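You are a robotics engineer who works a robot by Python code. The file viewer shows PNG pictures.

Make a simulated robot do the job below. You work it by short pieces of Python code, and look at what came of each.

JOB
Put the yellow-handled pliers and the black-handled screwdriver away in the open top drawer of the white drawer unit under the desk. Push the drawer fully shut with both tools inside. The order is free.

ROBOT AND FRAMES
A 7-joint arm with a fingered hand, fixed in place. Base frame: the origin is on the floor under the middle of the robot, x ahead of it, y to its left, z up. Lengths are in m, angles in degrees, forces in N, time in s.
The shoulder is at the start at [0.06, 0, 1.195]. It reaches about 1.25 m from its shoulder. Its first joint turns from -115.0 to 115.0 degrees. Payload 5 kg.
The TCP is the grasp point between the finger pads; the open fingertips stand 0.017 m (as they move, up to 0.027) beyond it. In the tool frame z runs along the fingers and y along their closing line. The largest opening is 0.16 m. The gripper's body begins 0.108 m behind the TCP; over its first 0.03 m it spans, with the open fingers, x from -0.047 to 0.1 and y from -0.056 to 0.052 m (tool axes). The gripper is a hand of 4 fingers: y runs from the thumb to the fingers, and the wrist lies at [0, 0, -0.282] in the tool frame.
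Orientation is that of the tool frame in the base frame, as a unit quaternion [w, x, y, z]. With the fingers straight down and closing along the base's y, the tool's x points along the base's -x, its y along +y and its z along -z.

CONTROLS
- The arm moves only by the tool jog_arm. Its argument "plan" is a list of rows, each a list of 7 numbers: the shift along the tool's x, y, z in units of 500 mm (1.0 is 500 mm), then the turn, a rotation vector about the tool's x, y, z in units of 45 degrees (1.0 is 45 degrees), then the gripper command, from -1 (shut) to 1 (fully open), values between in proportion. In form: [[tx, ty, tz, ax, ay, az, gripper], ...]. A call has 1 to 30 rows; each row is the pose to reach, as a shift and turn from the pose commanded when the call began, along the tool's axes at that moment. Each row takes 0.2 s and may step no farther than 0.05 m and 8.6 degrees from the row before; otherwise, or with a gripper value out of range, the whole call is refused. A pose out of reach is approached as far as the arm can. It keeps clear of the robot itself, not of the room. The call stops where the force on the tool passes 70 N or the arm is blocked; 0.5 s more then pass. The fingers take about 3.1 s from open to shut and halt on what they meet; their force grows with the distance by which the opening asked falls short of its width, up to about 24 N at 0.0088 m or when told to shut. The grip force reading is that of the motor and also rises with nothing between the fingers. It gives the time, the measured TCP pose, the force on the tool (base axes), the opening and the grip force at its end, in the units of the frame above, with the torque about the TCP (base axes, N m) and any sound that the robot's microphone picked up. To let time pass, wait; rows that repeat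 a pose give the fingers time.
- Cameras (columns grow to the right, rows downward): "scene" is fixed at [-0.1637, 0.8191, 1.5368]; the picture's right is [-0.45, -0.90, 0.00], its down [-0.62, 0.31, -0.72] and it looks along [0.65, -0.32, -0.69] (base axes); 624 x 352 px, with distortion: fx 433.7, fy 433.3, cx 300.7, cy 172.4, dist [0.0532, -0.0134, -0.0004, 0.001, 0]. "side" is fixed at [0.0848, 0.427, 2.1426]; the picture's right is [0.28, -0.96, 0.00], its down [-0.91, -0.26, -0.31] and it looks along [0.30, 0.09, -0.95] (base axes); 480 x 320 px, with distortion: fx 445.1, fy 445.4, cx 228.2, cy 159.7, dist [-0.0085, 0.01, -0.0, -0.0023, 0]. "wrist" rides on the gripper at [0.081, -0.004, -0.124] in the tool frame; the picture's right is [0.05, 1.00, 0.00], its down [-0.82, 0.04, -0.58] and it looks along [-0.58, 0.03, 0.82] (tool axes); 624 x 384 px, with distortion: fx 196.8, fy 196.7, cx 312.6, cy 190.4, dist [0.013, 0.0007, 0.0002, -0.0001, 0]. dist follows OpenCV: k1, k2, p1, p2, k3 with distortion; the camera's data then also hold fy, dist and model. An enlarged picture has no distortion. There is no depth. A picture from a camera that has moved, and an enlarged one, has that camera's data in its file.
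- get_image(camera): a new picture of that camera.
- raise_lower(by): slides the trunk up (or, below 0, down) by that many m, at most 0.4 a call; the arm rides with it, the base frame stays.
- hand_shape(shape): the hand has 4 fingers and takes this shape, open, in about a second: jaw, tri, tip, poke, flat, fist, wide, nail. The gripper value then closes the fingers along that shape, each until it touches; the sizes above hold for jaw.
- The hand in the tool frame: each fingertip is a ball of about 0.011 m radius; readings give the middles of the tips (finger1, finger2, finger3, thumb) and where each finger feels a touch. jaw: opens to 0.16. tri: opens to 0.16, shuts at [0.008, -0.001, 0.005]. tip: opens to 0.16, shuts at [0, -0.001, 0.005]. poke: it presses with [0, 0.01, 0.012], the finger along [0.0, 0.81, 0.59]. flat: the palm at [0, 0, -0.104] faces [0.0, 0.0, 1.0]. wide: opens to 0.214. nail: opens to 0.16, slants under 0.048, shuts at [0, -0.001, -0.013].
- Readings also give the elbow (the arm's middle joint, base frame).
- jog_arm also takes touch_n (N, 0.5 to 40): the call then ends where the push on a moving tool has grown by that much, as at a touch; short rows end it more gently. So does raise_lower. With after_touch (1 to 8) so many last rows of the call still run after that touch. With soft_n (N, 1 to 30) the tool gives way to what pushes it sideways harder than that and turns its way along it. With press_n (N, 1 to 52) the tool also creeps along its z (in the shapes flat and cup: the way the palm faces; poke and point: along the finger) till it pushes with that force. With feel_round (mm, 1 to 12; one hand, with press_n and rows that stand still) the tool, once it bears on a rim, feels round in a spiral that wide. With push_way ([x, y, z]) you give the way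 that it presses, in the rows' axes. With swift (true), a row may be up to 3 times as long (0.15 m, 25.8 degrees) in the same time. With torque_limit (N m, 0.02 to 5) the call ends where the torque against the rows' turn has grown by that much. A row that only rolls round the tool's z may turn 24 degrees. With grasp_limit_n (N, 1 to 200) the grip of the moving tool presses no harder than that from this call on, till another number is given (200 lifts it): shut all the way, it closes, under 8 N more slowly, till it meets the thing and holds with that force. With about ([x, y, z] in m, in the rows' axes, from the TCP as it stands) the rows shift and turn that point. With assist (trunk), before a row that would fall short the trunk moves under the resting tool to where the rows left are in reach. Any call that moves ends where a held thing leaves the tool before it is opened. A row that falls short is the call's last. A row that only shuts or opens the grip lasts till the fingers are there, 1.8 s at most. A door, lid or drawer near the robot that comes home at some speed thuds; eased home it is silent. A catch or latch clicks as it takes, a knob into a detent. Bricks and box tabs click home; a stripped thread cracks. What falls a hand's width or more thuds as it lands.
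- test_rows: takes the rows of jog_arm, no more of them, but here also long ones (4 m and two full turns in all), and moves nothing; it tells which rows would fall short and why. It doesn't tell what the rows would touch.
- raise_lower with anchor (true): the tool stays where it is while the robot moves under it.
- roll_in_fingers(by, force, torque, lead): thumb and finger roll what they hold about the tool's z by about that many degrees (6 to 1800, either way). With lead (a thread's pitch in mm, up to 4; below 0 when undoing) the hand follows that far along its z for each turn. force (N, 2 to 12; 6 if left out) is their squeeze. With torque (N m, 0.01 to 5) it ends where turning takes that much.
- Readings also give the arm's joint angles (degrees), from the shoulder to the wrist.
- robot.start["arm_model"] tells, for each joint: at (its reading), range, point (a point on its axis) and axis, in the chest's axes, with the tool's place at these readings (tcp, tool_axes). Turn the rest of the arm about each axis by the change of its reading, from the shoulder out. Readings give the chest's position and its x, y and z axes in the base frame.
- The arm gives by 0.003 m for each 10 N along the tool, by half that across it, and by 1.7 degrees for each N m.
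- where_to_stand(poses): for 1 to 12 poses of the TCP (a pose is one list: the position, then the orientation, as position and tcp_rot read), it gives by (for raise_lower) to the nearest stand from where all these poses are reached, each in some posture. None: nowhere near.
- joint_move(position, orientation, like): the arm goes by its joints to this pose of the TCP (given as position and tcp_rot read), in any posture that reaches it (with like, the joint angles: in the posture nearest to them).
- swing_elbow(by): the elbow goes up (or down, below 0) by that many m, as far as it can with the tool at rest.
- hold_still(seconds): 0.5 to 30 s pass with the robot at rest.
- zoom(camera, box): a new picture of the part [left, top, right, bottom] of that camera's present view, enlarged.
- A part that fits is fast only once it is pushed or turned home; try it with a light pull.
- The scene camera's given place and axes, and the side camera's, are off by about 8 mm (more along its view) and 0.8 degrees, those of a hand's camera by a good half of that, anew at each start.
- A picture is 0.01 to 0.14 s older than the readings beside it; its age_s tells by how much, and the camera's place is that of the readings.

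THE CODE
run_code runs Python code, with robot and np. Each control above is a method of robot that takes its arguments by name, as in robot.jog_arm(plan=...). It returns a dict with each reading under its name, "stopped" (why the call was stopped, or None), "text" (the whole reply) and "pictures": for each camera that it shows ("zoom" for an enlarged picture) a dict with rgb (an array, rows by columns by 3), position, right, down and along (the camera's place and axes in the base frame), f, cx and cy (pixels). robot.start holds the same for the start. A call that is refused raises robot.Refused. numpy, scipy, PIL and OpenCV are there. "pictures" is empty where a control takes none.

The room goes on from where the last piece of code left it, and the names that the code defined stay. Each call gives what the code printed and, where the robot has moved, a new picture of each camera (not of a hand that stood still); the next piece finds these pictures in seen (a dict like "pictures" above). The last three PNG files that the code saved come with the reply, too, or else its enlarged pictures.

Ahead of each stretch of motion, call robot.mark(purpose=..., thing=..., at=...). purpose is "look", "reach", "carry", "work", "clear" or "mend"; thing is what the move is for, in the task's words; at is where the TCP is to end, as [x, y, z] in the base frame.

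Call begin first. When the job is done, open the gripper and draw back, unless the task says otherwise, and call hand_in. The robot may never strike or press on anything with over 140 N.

Request:
begin()

```text
The code runs in /workdir/runs/start0.
time: 0.0
position: [0.6988, 0.2342, 1.0212]
tcp_rot: [0.0, 0.0, 1.0, 0.0]
ft_force: [0.2, 0.2, 0.3]
wrist_torque: [0.02, 0.02, -0.01]
grip_width: 0.1601
gripper_force: 0.1
shape: jaw
fingertips: [[0.0295, 0.09, 0.0064], [0.0003, 0.0904, 0.0064], [-0.029, 0.0899, 0.0068], [0.0007, -0.0924, 0.0038]]
joint angles: [-13.6, 34.1, 8.7, 99.2, -6.6, 47.2, -64.7]
elbow: [0.3637, 0.0816, 1.5828]
trunk travel left (down, up): [-0.55, 0.44]
chest position: [0.0006, 0.0011, 1.1955]
chest axes: [[1.0, 0.0004, -0.0001], [-0.0004, 1.0, -0.0002], [0.0001, 0.0002, 1.0]]
at 0 s; pictures: scene, wrist, side
```

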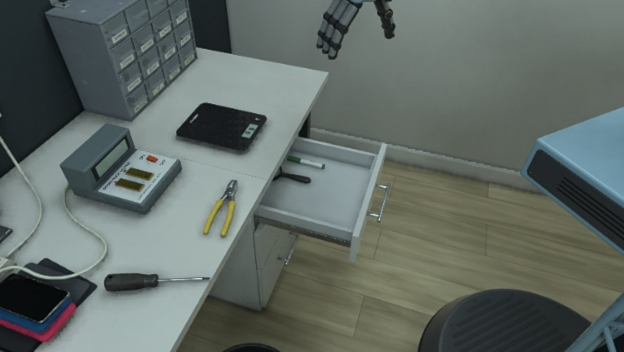

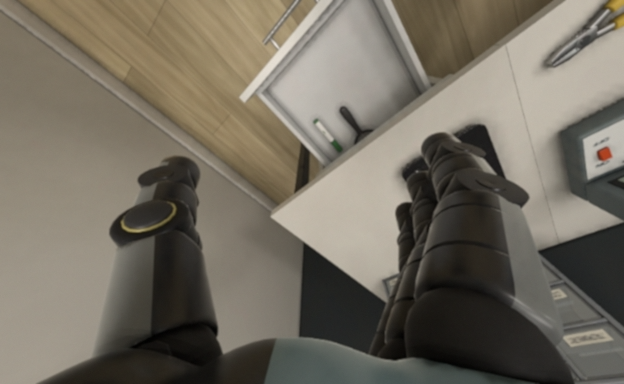

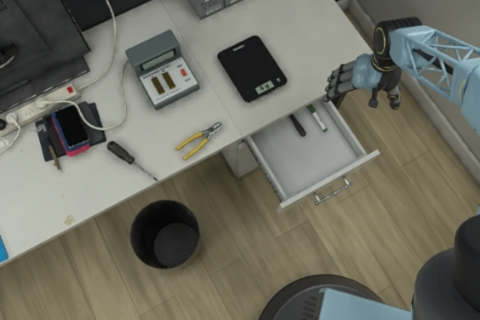

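```python
import numpy as np, cv2
from PIL import Image
print(robot.start.keys())
for k,v in robot.start.items():
    if k!='pictures': print(k, v)
for c,p in robot.start['pictures'].items():
    print(c,{k:v for k,v in p.items() if k!='rgb'})
z1=robot.zoom(camera='scene',box=[180,160,280,250])
z2=robot.zoom(camera='scene',box=[90,235,230,315])
z3=robot.zoom(camera='scene',box=[240,120,410,280])
for z in (z1,z2,z3):
    print({k:(v if k!='rgb' else v.shape) for k,v in z['pictures']['zoom'].items()})
```

```text
dict_keys(['stopped', 'text', 'time', 'position', 'tcp_rot', 'ft_force', 'wrist_torque', 'grip_width', 'gripper_force', 'shape', 'fingertips', 'joint angles', 'elbow', 'trunk travel left (down, up)', 'chest position', 'chest axes', 'pictures', 'arm_model'])
stopped None
text time: 0.0
position: [0.6988, 0.2342, 1.0212]
tcp_rot: [0.0, 0.0, 1.0, 0.0]
ft_force: [0.2, 0.2, 0.3]
wrist_torque: [0.02, 0.02, -0.01]
grip_width: 0.1601
gripper_force: 0.1
shape: jaw
fingertips: [[0.0295, 0.09, 0.0064], [0.0003, 0.0904, 0.0064], [-0.029, 0.0899, 0.0068], [0.0007, -0.0924, 0.0038]]
joint angles: [-13.6, 34.1, 8.7, 99.2, -6.6, 47.2, -64.7]
elbow: [0.3637, 0.0816, 1.5828]
trunk travel left (down, up): [-0.55, 0.44]
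chest position: [0.0006, 0.0011, 1.1955]
chest axes: [[1.0, 0.0004, -0.0001], [-0.0004, 1.0, -0.0002], [0.0001, 0.0002, 1.0]]
time 0.0
position [0.6988, 0.2342, 1.0212]
tcp_rot [0.0, 0.0, 1.0, 0.0]
ft_force [0.2, 0.2, 0.3]
wrist_torque [0.02, 0.02, -0.01]
grip_width 0.1601
gripper_force 0.1
shape jaw
fingertips [[0.0295, 0.09, 0.0064], [0.0003, 0.0904, 0.0064], [-0.029, 0.0899, 0.0068], [0.0007, -0.0924, 0.0038]]
joint angles [-13.6, 34.1, 8.7, 99.2, -6.6, 47.2, -64.7]
elbow [0.3637, 0.0816, 1.5828]
trunk travel left (down, up) [-0.55, 0.44]
chest position [0.0006, 0.0011, 1.1955]
chest axes [[1.0, 0.0004, -0.0001], [-0.0004, 1.0, -0.0002], [0.0001, 0.0002, 1.0]]
arm_model {'at': [-13.62, 34.11, 8.69, 99.2, -6.63, 47.19, -64.67], 'range': [[-112.0, 112.0], [-18.0, 155.0], [-147.0, 147.0], [2.0, 147.0], [-164.0, 164.0], [-115.0, 115.0], [-172.0, 172.0]], 'point': [[0.0599, -0.0002, -0.0999], [0.0599, -0.0002, 0.0001], [0.1415, 0.0196, 0.1241], [0.3647, 0.0803, 0.3895], [0.491, 0.1346, 0.3208], [0.6988, 0.2331, 0.1079], [0.6988, 0.2331, 0.0379]], 'axis': [[0.0001, 0.0002, -1.0], [-0.2355, 0.9719, 0.0001], [0.5449, 0.1319, 0.828], [-0.3544, 0.9313, 0.0848], [0.6631, 0.3142, -0.6794], [-0.4281, 0.9037, 0.0002], [0.0001, 0.0002, -1.0]], 'slides': [False, False, False, False, False, False, False], 'tcp': [0.6988, 0.2331, -0.1738], 'tool_axes': [[-1.0, -0.0003, -0.0001], [-0.0003, 1.0, 0.0002], [0.0001, 0.0002, -1.0]]}
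scene {'position': array([-0.1637,  0.8191,  1.5368]), 'right': array([-0.4453, -0.8954,  0.    ]), 'down': array([-0.618 ,  0.3073, -0.7236]), 'along': array([ 0.6479, -0.3222, -0.6902]), 'f': 433.7, 'cx': 300.7, 'cy': 172.4, 'fy': 433.3, 'dist': array([ 0.0532, -0.0134, -0.0004,  0.001 ,  0.    ]), 'model': 'radial', 'age_s': 0.046}
wrist {'position': array([0.6174, 0.2307, 1.1454]), 'right': array([-5.380e-02,  9.985e-01,  3.000e-04]), 'down': array([0.8157, 0.0437, 0.5768]), 'along': array([ 0.5759,  0.0312, -0.8169]), 'f': 196.8, 'cx': 312.6, 'cy': 190.4, 'fy': 196.7, 'dist': array([ 0.013 ,  0.0007,  0.0002, -0.0001,  0.    ]), 'model': 'radial', 'age_s': 0.02}
side {'position': array([0.0848, 0.427 , 2.1426]), 'right': array([ 0.2776, -0.9607,  0.    ]), 'down': array([-0.912 , -0.2635, -0.3143]), 'along': array([ 0.302 ,  0.0872, -0.9493]), 'f': 445.1, 'cx': 228.2, 'cy': 159.7, 'fy': 445.4, 'dist': array([-0.0085,  0.01  , -0.    , -0.0023,  0.    ]), 'model': 'radial', 'age_s': 0.024}
{'position': array([-0.1637,  0.8191,  1.5368]), 'right': array([-0.4453, -0.8954,  0.    ]), 'down': array([-0.618 ,  0.3073, -0.7236]), 'along': array([ 0.6479, -0.3222, -0.6902]), 'f': 1687.1, 'cx': 586.0, 'cy': 48.3, 'age_s': 0.046, 'rgb': (350, 624, 3)}
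{'position': array([-0.1637,  0.8191,  1.5368]), 'right': array([-0.4453, -0.8954,  0.    ]), 'down': array([-0.618 ,  0.3073, -0.7236]), 'along': array([ 0.6479, -0.3222, -0.6902]), 'f': 1901.8, 'cx': 923.2, 'cy': -271.8, 'age_s': 0.046, 'rgb': (350, 624, 3)}
{'position': array([-0.1637,  0.8191,  1.5368]), 'right': array([-0.4453, -0.8954,  0.    ]), 'down': array([-0.618 ,  0.3073, -0.7236]), 'along': array([ 0.6479, -0.3222, -0.6902]), 'f': 950.9, 'cx': 259.1, 'cy': 114.7, 'age_s': 0.046, 'rgb': (350, 624, 3)}
at 0 s; pictures: 002_zoom.png, 003_zoom.png, 004_zoom.png
```

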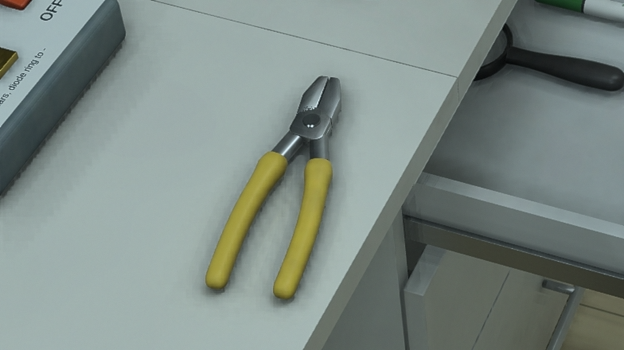

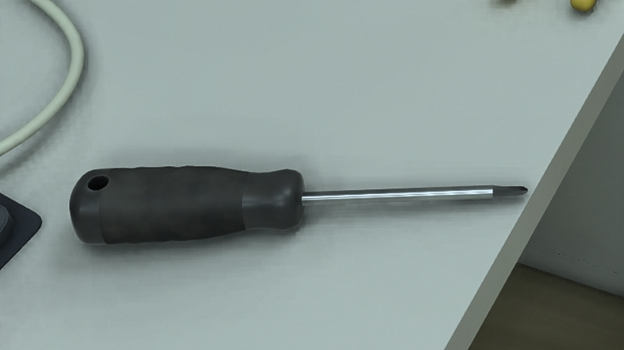

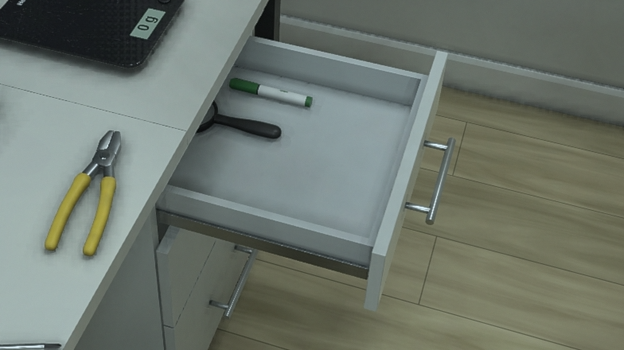

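```python
Z={}
Z['sc_pl']=z1['pictures']['zoom'];Z['sc_sd']=z2['pictures']['zoom'];Z['sc_dr']=z3['pictures']['zoom']
Z['si_pl']=robot.zoom(camera='side',box=[160,110,250,170])['pictures']['zoom']
Z['si_sd']=robot.zoom(camera='side',box=[90,130,180,190])['pictures']['zoom']
Z['si_dr']=robot.zoom(camera='side',box=[220,85,400,220])['pictures']['zoom']
for k in Z: print(k, Z[k]['rgb'].shape, Z[k]['f'],Z[k]['cx'],Z[k]['cy'])
```

```text
sc_pl (350, 624, 3) 1687.1 586.0 48.3
sc_sd (350, 624, 3) 1901.8 923.2 -271.8
sc_dr (350, 624, 3) 950.9 259.1 114.7
si_pl (320, 480, 3) 2374.2 363.3 264.9
si_sd (320, 480, 3) 2375.4 736.7 158.3
si_dr (320, 480, 3) 1052.6 45.6 176.9
at 0 s; pictures: 005_zoom.png, 006_zoom.png, 007_zoom.png
```

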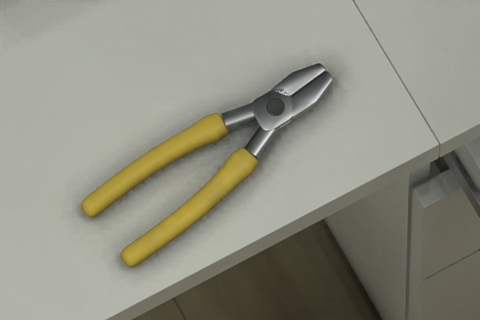

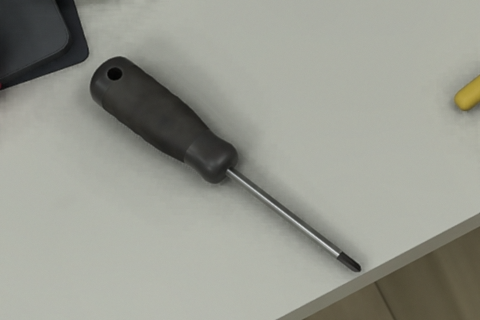

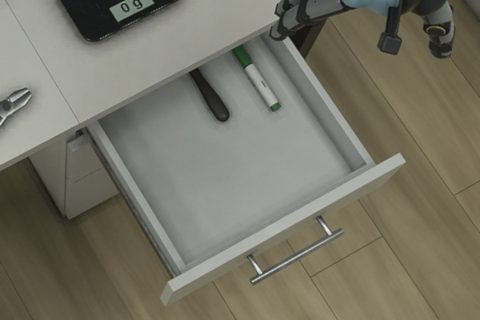

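```python
Z['wr_pl']=robot.zoom(camera='wrist',box=[494,0,624,80])['pictures']['zoom']
Z['wr_dr']=robot.zoom(camera='wrist',box=[200,0,470,170])['pictures']['zoom']
Z['wr_ed']=robot.zoom(camera='wrist',box=[230,110,430,240])['pictures']['zoom']
for k in Z: print(k, Z[k]['rgb'].shape, Z[k]['f'],Z[k]['cx'],Z[k]['cy'], Z[k]['along'])
```

```text
sc_pl (350, 624, 3) 1687.1 586.0 48.3 [ 0.6479 -0.3222 -0.6902]
sc_sd (350, 624, 3) 1901.8 923.2 -271.8 [ 0.6479 -0.3222 -0.6902]
sc_dr (350, 624, 3) 950.9 259.1 114.7 [ 0.6479 -0.3222 -0.6902]
si_pl (320, 480, 3) 2374.2 363.3 264.9 [ 0.302   0.0872 -0.9493]
si_sd (320, 480, 3) 2375.4 736.7 158.3 [ 0.302   0.0872 -0.9493]
si_dr (320, 480, 3) 1052.6 45.6 176.9 [ 0.302   0.0872 -0.9493]
wr_pl (382, 624, 3) 943.0 -831.5 892.1 [ 0.5759  0.0312 -0.8169]
wr_dr (382, 624, 3) 447.5 261.8 428.1 [ 0.5759  0.0312 -0.8169]
wr_ed (382, 624, 3) 578.8 261.2 236.0 [ 0.5759  0.0312 -0.8169]
at 0 s; pictures: 008_zoom.png, 009_zoom.png, 010_zoom.png
```

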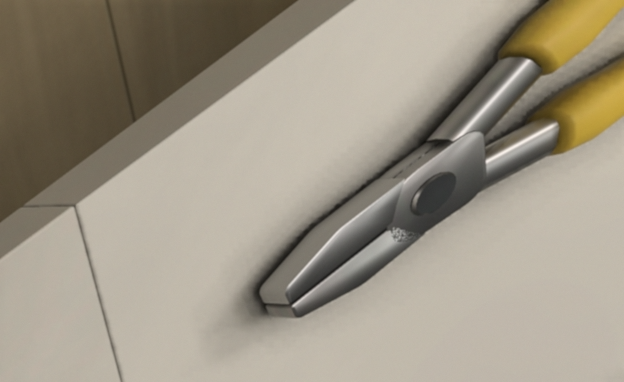

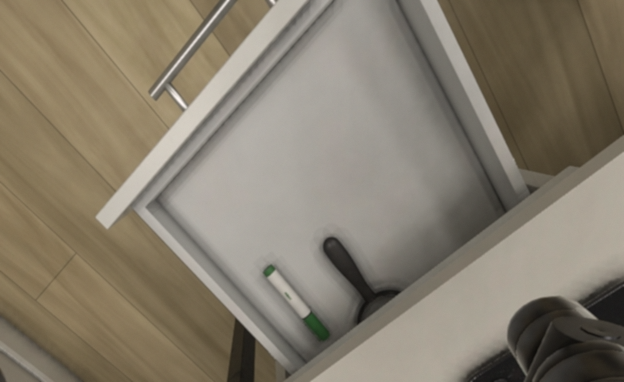

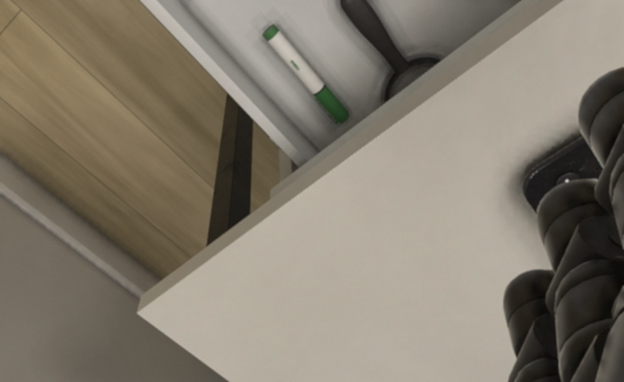

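```python
from scipy.spatial.transform import Rotation as Rot
from scipy.optimize import least_squares
S=robot.start['pictures']
Z['scene']=S['scene'];Z['side']=S['side'];Z['wrist']=S['wrist']
def ray(p,u,v):
    if 'dist' in p and p.get('dist') is not None:
        K=np.array([[p['f'],0,p['cx']],[0,p.get('fy',p['f']),p['cy']],[0,0,1.]])
        x,y=cv2.undistortPoints(np.array([[[u,v]]],float),K,np.array(p['dist'],float))[0,0]
    else:
        x=(u-p['cx'])/p['f'];y=(v-p['cy'])/p['f']
    d=x*np.array(p['right'])+y*np.array(p['down'])+np.array(p['along'])
    return np.array(p['position'],float),d/np.linalg.norm(d)
def tri(obs):
    A=np.zeros((3,3));b=np.zeros(3);R=[]
    for p,u,v in obs:
        if isinstance(p,str):p=Z[p]
        o,d=ray(p,u,v);M=np.eye(3)-np.outer(d,d);A+=M;b+=M@o;R.append((o,M))
    X=np.linalg.solve(A,b)
    return X,[round(float(np.linalg.norm(M@(X-o)))*1000,1) for o,M in R]
def onz(p,u,v,z):
    if isinstance(p,str):p=Z[p]
    o,d=ray(p,u,v);return o+d*(z-o[2])/d[2]
np.set_printoptions(precision=4,suppress=True)
P={
'seam':[('sc_pl',457,77),('si_pl',440,144),('wr_pl',76,206)],
'rivet':[('sc_pl',311,119),('si_pl',276,105),('wr_pl',435,192)],
'pl_tip':[('sc_pl',328,77),('si_pl',327,69),('wr_pl',294,308)],
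'pl_hA':[('sc_pl',216,281),('si_pl',91,207)],
'pl_hB':[('sc_pl',284,290),('si_pl',130,257)],
'sd_tip':[('sc_sd',527,190),('si_sd',360,269)],
'sd_hole':[('sc_sd',98,183),('si_sd',115,73)],
'sd_neck':[('sc_sd',303,197),('si_sd',228,171)],
'mk_end':[('sc_dr',309,101),('si_dr',276,107),('wr_dr',269,271)],
'mg_end':[('sc_dr',278,132),('si_dr',224,117),('wr_dr',331,243)],
'fr_R_out':[('sc_dr',448,53),('si_dr',406,162),('wr_dr',96,217)],
'fr_R_in':[('sc_dr',437,51),('si_dr',400,153),('wr_dr',108,228)],
'fr_L_out':[('sc_dr',386,256),('si_dr',173,291)],
'fr_L_in':[('sc_dr',372,253),('si_dr',168,282)],
'h_R':[('sc_dr',452,139),('si_dr',342,232),('wr_dr',153,95)],
'h_L':[('sc_dr',430,222),('si_dr',252,282)],
'deskcorner':[('scene',329,72),('wr_ed',137,312)],
}
for k,o in P.items():
    print(k,*tri(o))
```

```text
seam [0.6028 0.5352 0.7486] [9.9, 15.5, 8.1]
rivet [0.5942 0.639  0.7632] [9.3, 15.2, 8.2]
pl_tip [0.6268 0.6161 0.7628] [9.7, 15.2, 7.9]
pl_hA [0.5272 0.7341 0.7127] [2.7, 2.7]
pl_hB [0.5014 0.6993 0.7137] [3.2, 3.2]
sd_tip [0.4038 0.7628 0.7078] [2.8, 2.8]
sd_hole [0.4771 0.9482 0.7387] [0.2, 0.2]
sd_neck [0.4402 0.8627 0.719 ] [0.8, 0.8]
mk_end [0.8127 0.2462 0.5001] [7.6, 19.8, 13.0]
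mg_end [0.7672 0.3267 0.5084] [9.7, 20.2, 11.9]
fr_R_out [0.7415 0.0385 0.577 ] [7.7, 21.1, 14.1]
fr_R_in [0.7536 0.0505 0.5762] [7.5, 21.5, 14.7]
fr_L_out [0.4649 0.3278 0.5378] [8.0, 8.0]
fr_L_in [0.4785 0.3393 0.5342] [6.7, 6.7]
h_R [0.6198 0.1056 0.5279] [10.1, 20.8, 12.1]
h_L [0.5305 0.2048 0.4717] [8.1, 8.1]
deskcorner [0.9939 0.134  0.7426] [0.8, 0.8]
at 0 s; pictures: none, as the robot has not moved
```

```python
Z['sc_h']=robot.zoom(camera='scene',box=[305,0,409,60])['pictures']['zoom']
Z['si_h']=robot.zoom(camera='side',box=[320,50,410,115])['pictures']['zoom']
Z['sc_d2']=robot.zoom(camera='scene',box=[310,135,414,200])['pictures']['zoom']
```

```text
at 0 s; pictures: 011_zoom.png, 012_zoom.png, 013_zoom.png
```

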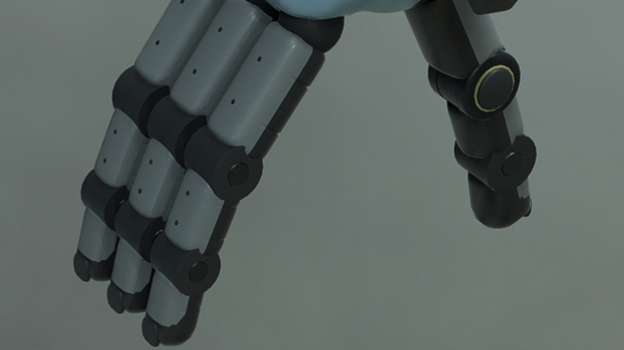

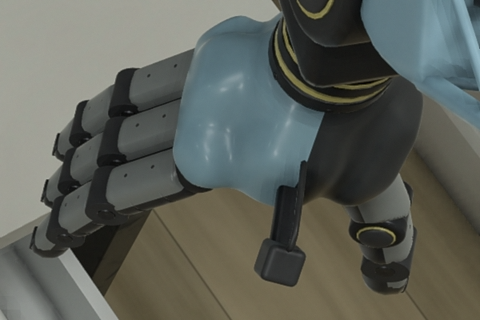

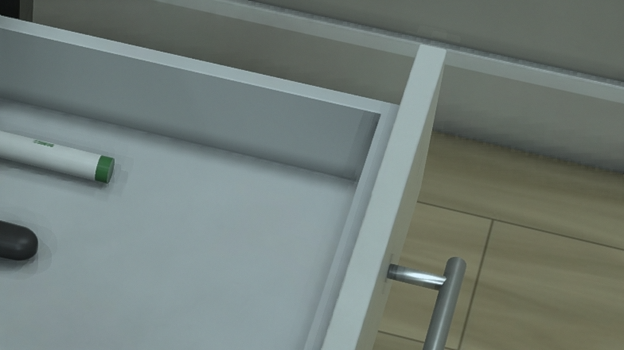

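```python
Z['sc_d3']=robot.zoom(camera='scene',box=[305,205,409,270])['pictures']['zoom']
Z['si_d2']=robot.zoom(camera='side',box=[310,135,390,195])['pictures']['zoom']
Z['si_d3']=robot.zoom(camera='side',box=[262,165,342,220])['pictures']['zoom']
```

```text
at 0 s; pictures: 014_zoom.png, 015_zoom.png, 016_zoom.png
```

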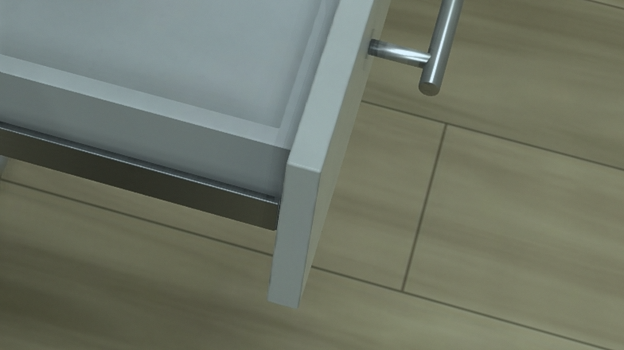

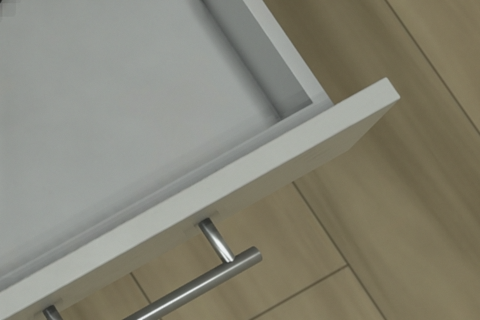

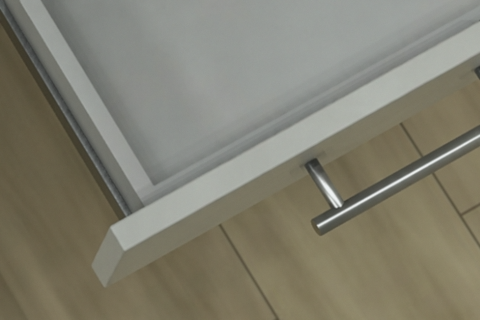

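```python
Z['sc_d4']=robot.zoom(camera='scene',box=[200,195,330,320])['pictures']['zoom']
Z['sc_d5']=robot.zoom(camera='scene',box=[250,115,354,190])['pictures']['zoom']
Z['wr_d2']=robot.zoom(camera='wrist',box=[228,20,332,110])['pictures']['zoom']
```

```text
at 0 s; pictures: 017_zoom.png, 018_zoom.png, 019_zoom.png
```

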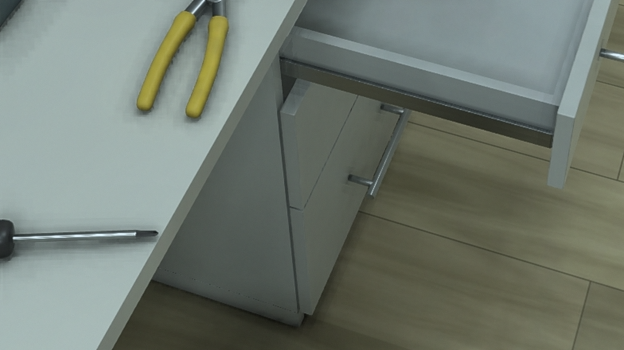

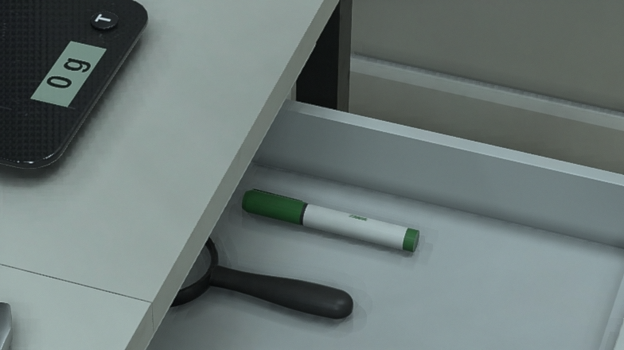

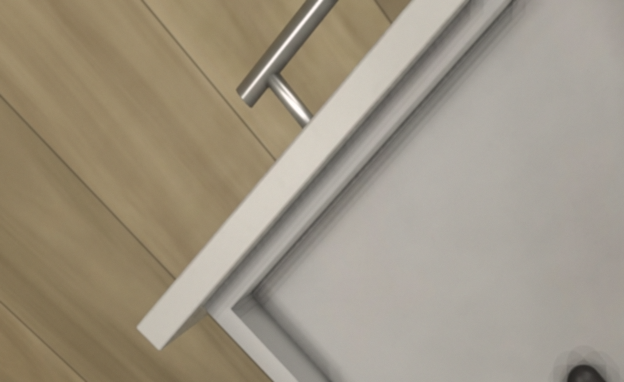

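```python
for k,u,v in [('sc_d2',494,220),('sc_d3',446,124),('sc_d3',403,290),('si_d2',348,264),('si_dr',311,276),('wr_dr',75,255),('wr_dr',37,298),('sc_d4',590,282),('scene',489,183),('scene',487,225),('scene',364,296),('si_sd',375,284)]:
    print(k,u,v,onz(k,u,v,0))
def proj(p,X):
    if isinstance(p,str):p=Z[p]
    d=np.array(X)-p['position'];x=d@p['right']/(d@p['along']);y=d@p['down']/(d@p['along'])
    if p.get('dist') is not None:
        k1,k2,p1,p2,k3=p['dist'];r2=x*x+y*y;s=1+k1*r2+k2*r2*r2
        x,y=x*s+2*p1*x*y+p2*(r2+2*x*x),y*s+p1*(r2+2*y*y)+2*p2*x*y
    return np.array([p['cx']+p['f']*x,p['cy']+p.get('fy',p['f'])*y])
def q2R(q): return Rot.from_quat([q[1],q[2],q[3],q[0]]).as_matrix()
R0=q2R(robot.start['tcp_rot']);p0=np.array(robot.start['position'])
tips=[p0+R0@np.array(t) for t in robot.start['fingertips']]
for t in tips: print(t,proj('sc_h',t),proj('si_h',t),proj('wrist',t))
```

```text
sc_d2 494 220 [ 1.0409 -0.3194  0.    ]
sc_d3 446 124 [ 0.7898 -0.064   0.    ]
sc_d3 403 290 [0.6654 0.0608 0.    ]
si_d2 348 264 [ 0.8379 -0.0937  0.    ]
si_dr 311 276 [0.7111 0.0334 0.    ]
wr_dr 75 255 [ 0.9289 -0.2125 -0.    ]
wr_dr 37 298 [ 1.0429 -0.3312  0.    ]
sc_d4 590 282 [0.5374 0.1916 0.    ]
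scene 489 183 [ 0.7951 -0.6995  0.    ]
scene 487 225 [ 0.5965 -0.4972  0.    ]
scene 364 296 [0.5363 0.1929 0.    ]
si_sd 375 284 [0.5539 0.914  0.    ]
[0.6693 0.3242 1.0148] [157.1106 310.4813] [ 26.778  272.1294] [441.0726 149.4098]
[0.6985 0.3246 1.0148] [122.4174 280.1648] [ 37.0299 227.215 ] [425.5617 184.0022]
[0.7278 0.3241 1.0144] [ 90.6239 251.208 ] [ 48.5615 183.5   ] [411.9326 211.5395]
[0.6981 0.1418 1.0174] [484.2555 186.4855] [356.05  307.312] [188.283  174.5582]
at 0 s; pictures: none, as the robot has not moved
```

```python
def camof(k): return {'sc':'scene','si':'side','wr':'wrist'}[k[:2]]
OB={
'seam':[('sc_pl',457,77),('sc_d5',152,302),('si_pl',440,144),('wr_pl',76,206)],
'rivet':[('sc_pl',311,119),('si_pl',276,105),('wr_pl',436,193)],
'pl_tip':[('sc_pl',328,77),('si_pl',327,69),('wr_pl',294,308)],
'pl_hA':[('sc_pl',216,281),('si_pl',91,207)],
'pl_hB':[('sc_pl',284,290),('si_pl',130,257)],
'sd_tip':[('sc_sd',527,190),('si_sd',360,269)],
'sd_hole':[('sc_sd',98,183),('si_sd',115,73)],
'sd_neck':[('sc_sd',303,197),('si_sd',228,171)],
'mk_end':[('sc_d2',109,170),('si_dr',276,108),('wr_dr',268,269)],
'mg_end':[('sc_dr',276,131),('si_dr',223,115),('wr_dr',331,244)],
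'fr_R_out':[('sc_d2',446,49),('si_d2',400,97),('wr_d2',137,327)],
'fr_R_in':[('sc_d2',420,44),('si_d2',386,77),('wr_d2',160,350)],
'fr_L_out':[('sc_d3',320,170),('si_d3',124,250)],
'fr_L_in':[('sc_d3',288,164),('si_d3',110,227)],
'fr_L_bot':[('sc_d3',298,308),('si_d3',106,288)],
'box_R':[('sc_d2',381,113),('si_d2',313,103),('wr_d2',231,308)],
'box_R_bot':[('sc_d2',356,181),('si_d2',283,119),('wr_d2',259,294)],
'box_L':[('sc_d3',279,128),('si_d3',153,185)],
'h_R':[('sc_d2',456,262),('si_d2',260,254),('wr_d2',244,99)],
'h_L':[('sc_d3',429,89),('si_d3',316,228)],
'deskcorner':[('scene',329,72),('wr_ed',137,312)],
'f1':[('sc_d3',446,124),('si_d2',348,264)],
'f2':[('sc_d3',403,290),('si_dr',311,276)],
'f3':[('sc_d2',494,220),('wr_dr',37,298)],
}
known=[(tips[0],'sc_h',169,320),(tips[1],'sc_h',132,289),(tips[2],'sc_h',98,258),(tips[3],'sc_h',497,202),
       (tips[0],'si_h',50,237),(tips[1],'si_h',62,192),(tips[3],'si_h',385,272)]
def corr(p,cam,c):
    # c: 6 numbers, shift and turn in the camera's own axes
    B=np.array([p['right'],p['down'],p['along']]).T
    B2=B@Rot.from_rotvec(c[3:]).as_matrix()
    q=dict(p);q['position']=np.array(p['position'])+B@c[:3];q['right'],q['down'],q['along']=B2.T
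    return q
cams=['scene','side','wrist']
def fit(OB,known,extra=None,verbose=True):
    names=list(OB)
    X0=np.array([tri(OB[n])[0] for n in names])
    def res(x):
        C={c:x[6*i:6*i+6] for i,c in enumerate(cams)};X=dict(zip(names,x[18:].reshape(-1,3)))
        r=[]
        for c in cams:
            s=0.55 if c=='wrist' else 1
            r+=list(C[c]/(s*np.array([.005,.005,.009,.009,.009,.009])))
        for n in names:
            for k,u,v in OB[n]:
                p=corr(Z[k],camof(k),C[camof(k)])
                r+=list((proj(p,X[n])-[u,v])/(1.5 if k not in('scene','side') else 1.0))
        for T,k,u,v in known:
            p=corr(Z[k],camof(k),C[camof(k)]);r+=list((proj(p,T)-[u,v])/4)
        for n in ('f1','f2','f3'): r.append(X[n][2]/0.001)
        r+=[(X['fr_R_out'][2]-X[n][2])/.001 for n in('fr_R_in','fr_L_out','fr_L_in')]
        r+=[(X['h_R'][2]-X['h_L'][2])/.001,(X['box_R'][2]-X['box_L'][2])/.001,(X['seam'][2]-X['deskcorner'][2])/.001,(X['pl_hA'][2]-X['pl_hB'][2])/.001]
        r+=list((X['fr_L_bot']-X['fr_L_out'])[:2]/.001)+list((X['box_R_bot']-X['box_R'])[:2]/.002)
        if extra: r+=extra(X)
        return np.array(r)
    s=least_squares(res,np.r_[np.zeros(18),X0.ravel()],loss='soft_l1',x_scale=0.01)
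    C={c:s.x[6*i:6*i+6] for i,c in enumerate(cams)};X=dict(zip(names,s.x[18:].reshape(-1,3)))
    cov=np.linalg.inv(s.jac.T@s.jac);sd=np.sqrt(np.diag(cov))[18:].reshape(-1,3)
    if verbose:
        for c in cams: print(c,C[c][:3]*1000,np.degrees(C[c][3:]))
        for n,d in zip(names,sd):
            print(n,X[n],np.round(d*1000,1),[np.round(proj(corr(Z[k],camof(k),C[camof(k)]),X[n])-[u,v],1).tolist() for k,u,v in OB[n]])
        for T,k,u,v in known: print(k,proj(corr(Z[k],camof(k),C[camof(k)]),T)-[u,v])
    return C,X
C,X=fit(OB,known)
```

```text
scene [-4.8124 -2.8853  2.621 ] [ 0.0556  0.1835 -0.5258]
side [0.634  1.7184 2.7619] [-0.7109 -0.6191  0.3001]
wrist [ 2.3506 -1.2755  0.4476] [-0.1545  0.2276 -0.3198]
seam [0.5933 0.5394 0.7497] [2.5 2.1 2.4] [[0.2, -0.1], [-0.7, 0.1], [0.5, -0.6], [-0.1, -0.4]]
rivet [0.5841 0.643  0.7641] [2.8 2.3 2.7] [[0.5, 0.5], [0.3, 1.1], [0.4, 0.9]]
pl_tip [0.6168 0.6202 0.7641] [2.7 2.2 2.7] [[-0.2, -0.9], [-0.8, -0.7], [-0.4, -0.8]]
pl_hA [0.4918 0.7353 0.756 ] [3.4 2.8 3.3] [[0.0, -0.3], [-0.2, 0.2]]
pl_hB [0.4677 0.702  0.7562] [3.3 2.7 3.3] [[-0.1, 0.3], [0.3, -0.1]]
sd_tip [0.3724 0.7624 0.7552] [3.7 3.1 3.8] [[-0.5, -0.1], [0.4, 0.5]]
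sd_hole [0.4431 0.9396 0.7822] [4.3 3.6 4.3] [[-0.0, -0.0], [0.0, 0.0]]
sd_neck [0.4071 0.8577 0.7653] [4.  3.4 4.1] [[0.4, 0.1], [-0.3, -0.4]]
mk_end [0.7936 0.2528 0.5137] [3.2 2.6 3.6] [[-0.2, 0.0], [0.9, -0.1], [0.2, -0.4]]
mg_end [0.7554 0.3341 0.5177] [3.2 2.6 4.8] [[-0.6, -0.0], [0.9, 0.4], [0.3, -0.1]]
fr_R_out [0.7259 0.0518 0.5934] [2.5 2.3 2.4] [[-0.1, 0.3], [0.6, 0.1], [0.3, 0.0]]
fr_R_in [0.7378 0.0636 0.5933] [2.5 2.3 2.4] [[-0.4, -0.2], [0.5, -0.1], [0.2, -0.5]]
fr_L_out [0.431  0.3469 0.5936] [2.7 2.7 2.5] [[-0.1, 0.4], [0.5, 0.1]]
fr_L_in [0.4422 0.359  0.5931] [2.7 2.6 2.5] [[0.0, -0.6], [-0.4, 0.4]]
fr_L_bot [0.4309 0.3467 0.4736] [2.8 2.9 3.3] [[0.3, 0.2], [-0.4, -0.8]]
box_R [0.7166 0.1029 0.5667] [2.5 2.3 2.6] [[-0.4, 0.0], [0.3, -0.5], [0.5, -0.3]]
box_R_bot [0.7182 0.1095 0.5097] [3.  2.5 3.2] [[3.4, -0.3], [-0.4, 3.9], [0.5, 2.2]]
box_L [0.4815 0.3383 0.5667] [2.7 2.6 2.7] [[-0.4, -0.1], [0.2, 0.4]]
h_R [0.6114 0.1117 0.5325] [2.4 2.6 2.8] [[0.6, 0.5], [-1.3, -1.7], [-0.8, -0.1]]
h_L [0.4914 0.2313 0.5325] [2.6 2.7 2.8] [[0.0, -0.1], [-0.1, 0.1]]
deskcorner [0.989  0.1409 0.7497] [3.7 2.7 2.6] [[-0.2, 0.5], [-0.2, 0.1]]
f1 [ 0.7975 -0.0737 -0.0001] [4.1 4.3 1. ] [[0.3, -0.3], [-0.4, -0.0]]
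f2 [ 0.6718  0.0518 -0.    ] [4.1 4.5 1. ] [[-0.0, -0.2], [-0.2, 0.4]]
f3 [ 1.0508 -0.3289  0.0001] [5. 5. 1.] [[-0.2, 0.4], [-1.0, 0.7]]
sc_h [-1.7659  0.2489]
sc_h [0.5488 0.4393]
sc_h [2.7572 2.0219]
sc_h [-1.9381 -2.9468]
si_h [0.6522 0.7983]
si_h [-1.1201  0.4756]
si_h [-1.681  -0.9325]
at 0 s; pictures: none, as the robot has not moved
```

```python
ZC={k:corr(Z[k],camof(k),C[camof(k)]) for k in Z}
e=X['fr_L_out']-X['fr_R_out'];e[2]=0;eb=e/np.linalg.norm(e);ea=np.array([eb[1],-eb[0],0])
print(ea,eb,np.degrees(np.arctan2(ea[1],ea[0])))
def ab(P): P=np.array(P);return np.array([P@ea,P@eb,P[2]])
def xyz(a,b,z): return a*ea+b*eb+np.array([0,0,z])
for n in X: print(n,ab(X[n]))
print('floor of drawer', [ab(onz(ZC['wr_d2'],259,294,z)) for z in (0.49,0.5,0.51)],[ab(onz(ZC['sc_d2'],356,181,z)) for z in (0.49,0.5,0.51)],[ab(onz(ZC['si_d2'],283,119,z)) for z in (0.49,0.5,0.51)])
print('tri',ab(tri([(ZC['sc_d2'],356,181),(ZC['si_d2'],283,119),(ZC['wr_d2'],259,294)])[0]))
print('cab. front mid drawer', ab(tri([(ZC['sc_d4'],294,116),(ZC['si_pl'],423,207)])[0]),tri([(ZC['sc_d4'],294,116),(ZC['si_pl'],423,207)])[1])
print('cab. front low drawer', ab(tri([(ZC['sc_d4'],303,208),(ZC['si_pl'],422,280)])[0]),tri([(ZC['sc_d4'],303,208),(ZC['si_pl'],422,280)])[1])
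# outlines
for n,pts,z in [('pl left handle outer',[(82,204),(120,172),(160,144),(200,121),(215,113)],0.757),('pl right handle outer',[(135,266),(170,242),(210,210),(245,178),(256,163)],0.757),
  ('pl left inner',[(98,215),(140,183),(180,157),(225,135)],0.757),('pl right inner',[(122,250),(165,218),(205,186),(240,150)],0.757),('pl head',[(253,101),(268,131),(290,75),(308,108),(321,63),(333,77)],0.762)]:
    print(n,[ab(onz(ZC['si_pl'],u,v,z))[:2] for u,v in pts])
for n,pts,z in [('sd',[(100,69),(122,57),(91,92),(165,88),(139,134),(210,132),(185,161),(234,148),(212,183),(228,171),(360,269)],0.767)]:
    print(n,[onz(ZC['si_sd'],u,v,z)[:2] for u,v in pts])
```

```text
[0.7075 0.7067 0.    ] [-0.7067  0.7075  0.    ] 44.971023551702906
seam [ 0.8009 -0.0377  0.7497]
rivet [0.8676 0.0421 0.7641]
pl_tip [0.8747 0.0029 0.7641]
pl_hA [0.8676 0.1726 0.756 ]
pl_hB [0.827  0.1661 0.7562]
sd_tip [0.8023 0.2762 0.7552]
sd_hole [0.9775 0.3515 0.7822]
sd_neck [0.8942 0.3191 0.7653]
mk_end [ 0.7401 -0.382   0.5137]
mg_end [ 0.7706 -0.2975  0.5177]
fr_R_out [ 0.5501 -0.4764  0.5934]
fr_R_in [ 0.5669 -0.4764  0.5933]
fr_L_out [ 0.5501 -0.0592  0.5936]
fr_L_in [ 0.5666 -0.0585  0.5931]
fr_L_bot [ 0.5499 -0.0592  0.4736]
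box_R [ 0.5797 -0.4337  0.5667]
box_R_bot [ 0.5855 -0.4302  0.5097]
box_L [ 0.5797 -0.101   0.5667]
h_R [ 0.5115 -0.353   0.5325]
h_L [ 0.5111 -0.1837  0.5325]
deskcorner [ 0.7992 -0.5993  0.7497]
f1 [ 0.5121 -0.6158 -0.0001]
f2 [ 0.5119 -0.4382 -0.    ]
f3 [ 0.511  -0.9753  0.0001]
floor of drawer [array([ 0.5839, -0.4343,  0.49  ]), array([ 0.5841, -0.4318,  0.5   ]), array([ 0.5844, -0.4293,  0.51  ])] [array([ 0.5898, -0.4506,  0.49  ]), array([ 0.5886, -0.4397,  0.5   ]), array([ 0.5875, -0.4288,  0.51  ])] [array([ 0.5905, -0.4404,  0.49  ]), array([ 0.5891, -0.4362,  0.5   ]), array([ 0.5878, -0.4321,  0.51  ])]
tri [ 0.5865 -0.4302  0.51  ]
cab. front mid drawer [ 0.852  -0.058   0.4694] [0.2, 0.2]
cab. front low drawer [ 0.8505 -0.0581  0.2927] [0.8, 0.8]
pl left handle outer [array([0.8718, 0.1763]), array([0.879 , 0.1463]), array([0.8833, 0.1161]), array([0.8847, 0.0872]), array([0.8848, 0.0766])]
pl right handle outer [array([0.8201, 0.1662]), array([0.8234, 0.1403]), array([0.8298, 0.1092]), array([0.8377, 0.0805]), array([0.8431, 0.0699])]
pl left inner [array([0.8606, 0.171 ]), array([0.8665, 0.1388]), array([0.8696, 0.1092]), array([0.8688, 0.078 ])]
pl right inner [array([0.8332, 0.1684]), array([0.8387, 0.1358]), array([0.8451, 0.1045]), array([0.8555, 0.0745])]
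pl head [array([0.8785, 0.0527]), array([0.8563, 0.054 ]), array([0.8825, 0.0243]), array([0.8576, 0.0251]), array([0.8802, 0.0035]), array([0.8682, 0.0015])]
sd [array([0.4471, 0.9551]), array([0.4582, 0.9448]), array([0.4316, 0.9552]), array([0.4464, 0.9122]), array([0.4141, 0.9172]), array([0.4271, 0.8759]), array([0.4055, 0.8842]), array([0.4215, 0.8583]), array([0.3968, 0.8636]), array([0.4066, 0.8568]), array([0.3702, 0.7598])]
at 0 s; pictures: none, as the robot has not moved
```

```python
print('tester',[ab(onz(ZC['scene'],u,v,0.75)) for u,v in [(181,172),(145,214),(75,195)]])
print('tester side',[ab(onz(ZC['side'],u,v,0.76)) for u,v in [(200,88),(157,110)]])
print('phones',[onz(ZC['scene'],u,v,0.75) for u,v in [(97,287),(47,258),(76,308)]])
print('cable',[onz(ZC['scene'],u,v,0.753) for u,v in [(106,248),(95,266),(70,277)]])
def R2q(R):
    x,y,z,w=Rot.from_matrix(R).as_quat();return [w,x,y,z]
def Rdown(xang,pitch=0,roll=0):
    # tool x at base angle xang, z down; pitch about tool y, roll about tool x
    t=np.radians(xang);x=np.array([np.cos(t),np.sin(t),0]);z=np.array([0,0,-1.]);y=np.cross(z,x)
    return np.array([x,y,z]).T@Rot.from_rotvec([0,np.radians(pitch),0]).as_matrix()@Rot.from_rotvec([np.radians(roll),0,0]).as_matrix()
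def row(p0,R0,p,R,g):
    return list(R0.T@(np.array(p)-p0)/0.5)+list(Rot.from_matrix(R0.T@R).as_rotvec(degrees=True)/45)+[float(g)]
pl_tip=X['pl_tip'];pl_end=(X['pl_hA']+X['pl_hB'])/2
u=pl_end-pl_tip;u[2]=0;u/=np.linalg.norm(u);pl_ang=np.degrees(np.arctan2(u[1],u[0]));pl_g=pl_tip+u*0.098
print(pl_ang,pl_g,ab(pl_g))
sd_dir=X['sd_neck']-X['sd_tip'];sd_dir[2]=0;sd_dir/=np.linalg.norm(sd_dir);sd_ang=np.degrees(np.arctan2(sd_dir[1],sd_dir[0]));sd_g=X['sd_neck']+sd_dir*0.045
print(sd_ang,sd_g)
for pit in (0,6,10,15):
    R=Rdown(sd_ang,pit);print(pit,R[:,2])
    print(robot.where_to_stand(poses=[list(sd_g[:2])+[0.772]+R2q(R)])['text'])
    print(robot.test_rows(plan=[row(p0,R0,[*pl_g[:2],0.85],Rdown(pl_ang),0),row(p0,R0,[*pl_g[:2],0.77],Rdown(pl_ang),0),row(p0,R0,xyz(0.66,-0.31,0.85),Rdown(pl_ang),0),row(p0,R0,xyz(0.66,-0.31,0.52),Rdown(pl_ang),0),row(p0,R0,xyz(0.66,-0.2,0.85),Rdown(pl_ang),0),row(p0,R0,[*sd_g[:2],0.85],R,0),row(p0,R0,[*sd_g[:2],0.772],R,0)])['text'])
```

```text
tester [array([1.0251, 0.0106, 0.75  ]), array([1.0308, 0.1658, 0.75  ]), array([1.2253, 0.1679, 0.75  ])]
tester side [array([1.0245, 0.0039, 0.76  ]), array([1.0229, 0.169 , 0.76  ])]
phones [array([0.4568, 0.9723, 0.75  ]), array([0.5773, 1.0566, 0.75  ]), array([0.4263, 1.0144, 0.75  ])]
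cable [array([0.547 , 0.9415, 0.753 ]), array([0.5088, 0.9687, 0.753 ]), array([0.5032, 1.0173, 0.753 ])]
144.31017186493503 [0.5372 0.6774 0.7641] [0.8588 0.0996 0.7641]
69.97472178048272 [0.4225 0.9    0.7653]
0 [ 0.  0. -1.]
by: None
would fall short: row 6, 7 (row 6: the arm is stretched; short by 0.009 m and 1.0 degrees; no clear posture reaches the last pose from here; it does with the tool turned by [28.0, -10.0, 0.0] degrees about the base axes; with assist the robot looks for a place from which the rows are in reach)
fingertips at the last pose, as now bent (base frame): [[0.517, 0.896, 0.765], [0.507, 0.868, 0.765], [0.497, 0.84, 0.765], [0.336, 0.931, 0.768]]
6 [ 0.0358  0.0982 -0.9945]
by: None
every row is in reach
fingertips at the last pose, as now bent (base frame): [[0.517, 0.897, 0.768], [0.507, 0.869, 0.765], [0.497, 0.841, 0.762], [0.336, 0.931, 0.768]]
10 [ 0.0595  0.1631 -0.9848]
by: None
every row is in reach
fingertips at the last pose, as now bent (base frame): [[0.517, 0.897, 0.77], [0.507, 0.869, 0.765], [0.497, 0.842, 0.76], [0.336, 0.931, 0.768]]
15 [ 0.0886  0.2432 -0.9659]
by: -0.1
every row is in reach
fingertips at the last pose, as now bent (base frame): [[0.517, 0.897, 0.773], [0.508, 0.87, 0.765], [0.498, 0.843, 0.757], [0.336, 0.931, 0.768]]
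at 0 s; pictures: scene, wrist, side
```

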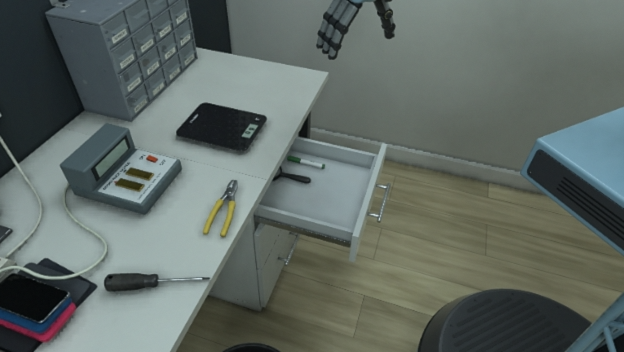

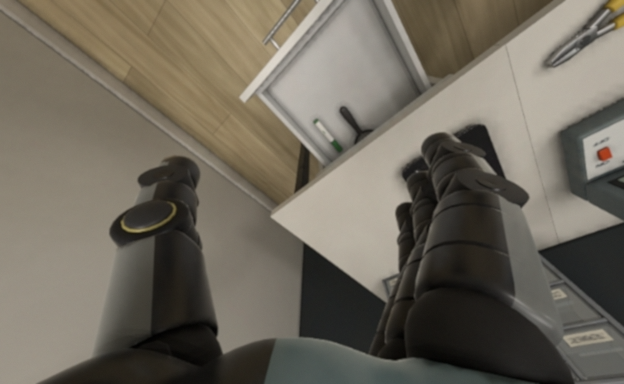

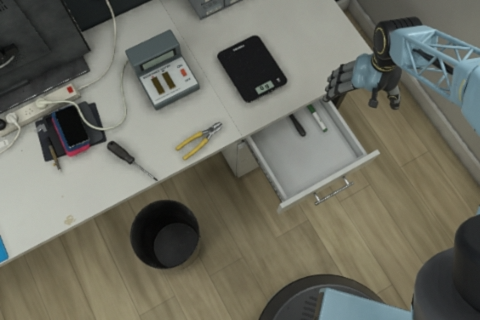

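```python
from scipy.interpolate import PchipInterpolator, CubicSpline
from scipy.spatial.transform import Slerp
cur={'p':p0.copy(),'R':R0.copy(),'g':1.0}
def gw(w): return float(np.clip(w/0.08-1,-1,1))
def show(r):
    print(r['text'])
def sync(r):
    cur['p']=np.array(r['position']);cur['R']=q2R(r['tcp_rot'])
def path(wps,vmax=0.04,wmax=7.0,n=None,ramp=0.25):
    # wps: list of (p,R,g); smooth curve through them, eased at both ends
    Ps=np.array([cur['p']]+[np.array(w[0],float) for w in wps]);Rs=[cur['R']]+[w[1] for w in wps];G=np.array([cur['g']]+[w[2] for w in wps])
    rv=np.array([Rot.from_matrix(cur['R'].T@R).as_rotvec(degrees=True) for R in Rs])
    d=np.maximum(np.linalg.norm(np.diff(Ps,axis=0),axis=1)/vmax,np.linalg.norm(np.diff(rv,axis=0),axis=1)/wmax)+1e-6
    s=np.r_[0,np.cumsum(d)]
    f=PchipInterpolator(s,np.c_[Ps@np.array([ea,eb,[0,0,1]]).T,rv,G])
    ss=np.linspace(0,s[-1],600);V=f(ss)
    dd=np.maximum(np.linalg.norm(np.diff(V[:,:3],axis=0),axis=1)/vmax,np.linalg.norm(np.diff(V[:,3:6],axis=0),axis=1)/wmax)+1e-9
    L=np.r_[0,np.cumsum(dd)]
    if n is None: n=max(2,int(np.ceil(L[-1]/(1-ramp))))
    t=np.linspace(0,1,2001);v=np.minimum(1,np.minimum(t,1-t)/max(ramp,1e-6));v=0.5-0.5*np.cos(np.pi*v);c=np.cumsum(v);c=(c-c[0])/(c[-1]-c[0])
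    out=[]
    for i in range(1,n+1):
        w=f(np.interp(np.interp(i/n,t,c)*L[-1],L,ss))
        out.append((xyz(*w[:3]),cur['R']@Rot.from_rotvec(w[3:6],degrees=True).as_matrix(),float(np.clip(w[6],-1,1))))
    return out
def rows(pts): return [row(cur['p'],cur['R'],*q) for q in pts]
def go(pts,**kw):
    r=robot.jog_arm(plan=rows(pts),**kw)
    cur['g']=pts[-1][2]
    if r['stopped'] or np.linalg.norm(np.array(r['position'])-pts[-1][0])>0.004: sync(r)
    else: cur['p']=np.array(pts[-1][0]);cur['R']=pts[-1][1]
    show(r);return r
Rp=Rdown(pl_ang)
pre=np.array([*pl_g[:2],0.825])
pts=path([(np.array([0.565,0.60,0.925]),Rp,gw(0.08)),(pre,Rp,gw(0.078))])
print(len(pts));print(robot.test_rows(plan=rows(pts))['text'])
robot.mark(purpose='reach',thing='yellow-handled pliers',at=[float(pl_g[0]),float(pl_g[1]),0.77])
r=go(pts)
```

```text
18
every row is in reach
fingertips at the last pose, as now bent (base frame): [[0.565, 0.767, 0.818], [0.59, 0.75, 0.818], [0.614, 0.732, 0.818], [0.483, 0.602, 0.821]]
time: 4.2
position: [0.5375, 0.6758, 0.8232]
tcp_rot: [-0.001, 0.306, 0.952, 0.001]
ft_force: [1.0, -0.3, 0.3]
wrist_torque: [-0.02, 0.02, -0.02]
grip_width: 0.0777
gripper_force: 0.1
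shape: jaw
fingertips: [[0.0301, 0.0491, 0.0061], [-0.0004, 0.0495, 0.006], [-0.03, 0.0486, 0.0065], [0.0006, -0.0525, 0.0039]]
joint angles: [-54.3, 62.2, 0.6, 71.2, -0.5, 46.5, 0.7]
elbow: [0.3273, 0.3752, 1.3903]
joints allow a turn about the tool's z of: [200.0, -200.0]
trunk travel left (down, up): [-0.55, 0.44]
chest position: [0.0006, 0.0014, 1.1958]
chest axes: [[1.0, 0.0, -0.0001], [0.0, 1.0, -0.0004], [0.0001, 0.0004, 1.0]]
at 4 s; pictures: scene, wrist, side
```

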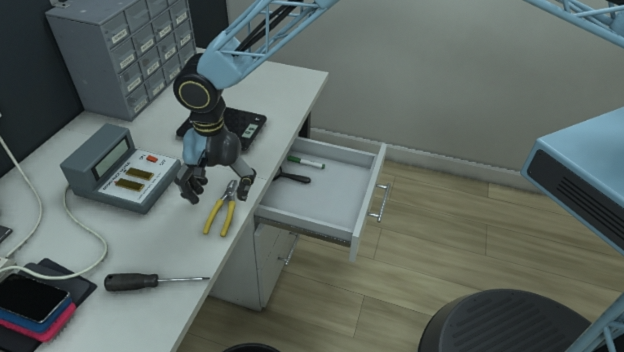

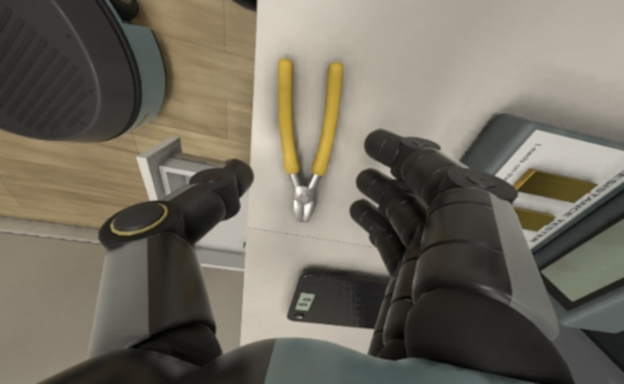

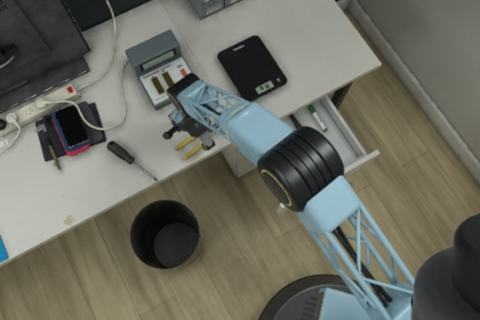

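```python
Z['wr_p2']=robot.zoom(camera='wrist',box=[180,45,440,235])['pictures']['zoom']
Z['sc_p2']=robot.zoom(camera='scene',box=[150,130,290,245])['pictures']['zoom']
for k in ('wr_p2','sc_p2'): ZC[k]=corr(Z[k],camof(k),C[camof(k)])
for n in ('rivet','pl_tip','pl_hA','pl_hB','seam'): print(n,proj(ZC['wr_p2'],X[n]))
Rm=q2R(r['tcp_rot']);pm=np.array(r['position'])
for t in r['fingertips']: print(proj(ZC['sc_p2'],pm+Rm@np.array(t)),proj(ZC['wr_p2'],pm+Rm@np.array(t)))
```

```text
rivet [307.5273 306.7132]
pl_tip [305.6859 356.5042]
pl_hA [373.353   48.1951]
pl_hB [273.0054  40.9575]
seam [191.0751 366.211 ]
[237.6969 210.3525] [455.6228 206.7447]
[250.7452 181.1265] [436.5658 279.9191]
[264.5867 154.7134] [418.5486 335.6893]
[381.1154 197.1294] [171.5185 267.9545]
at 4 s; pictures: 032_zoom.png, 033_zoom.png
```

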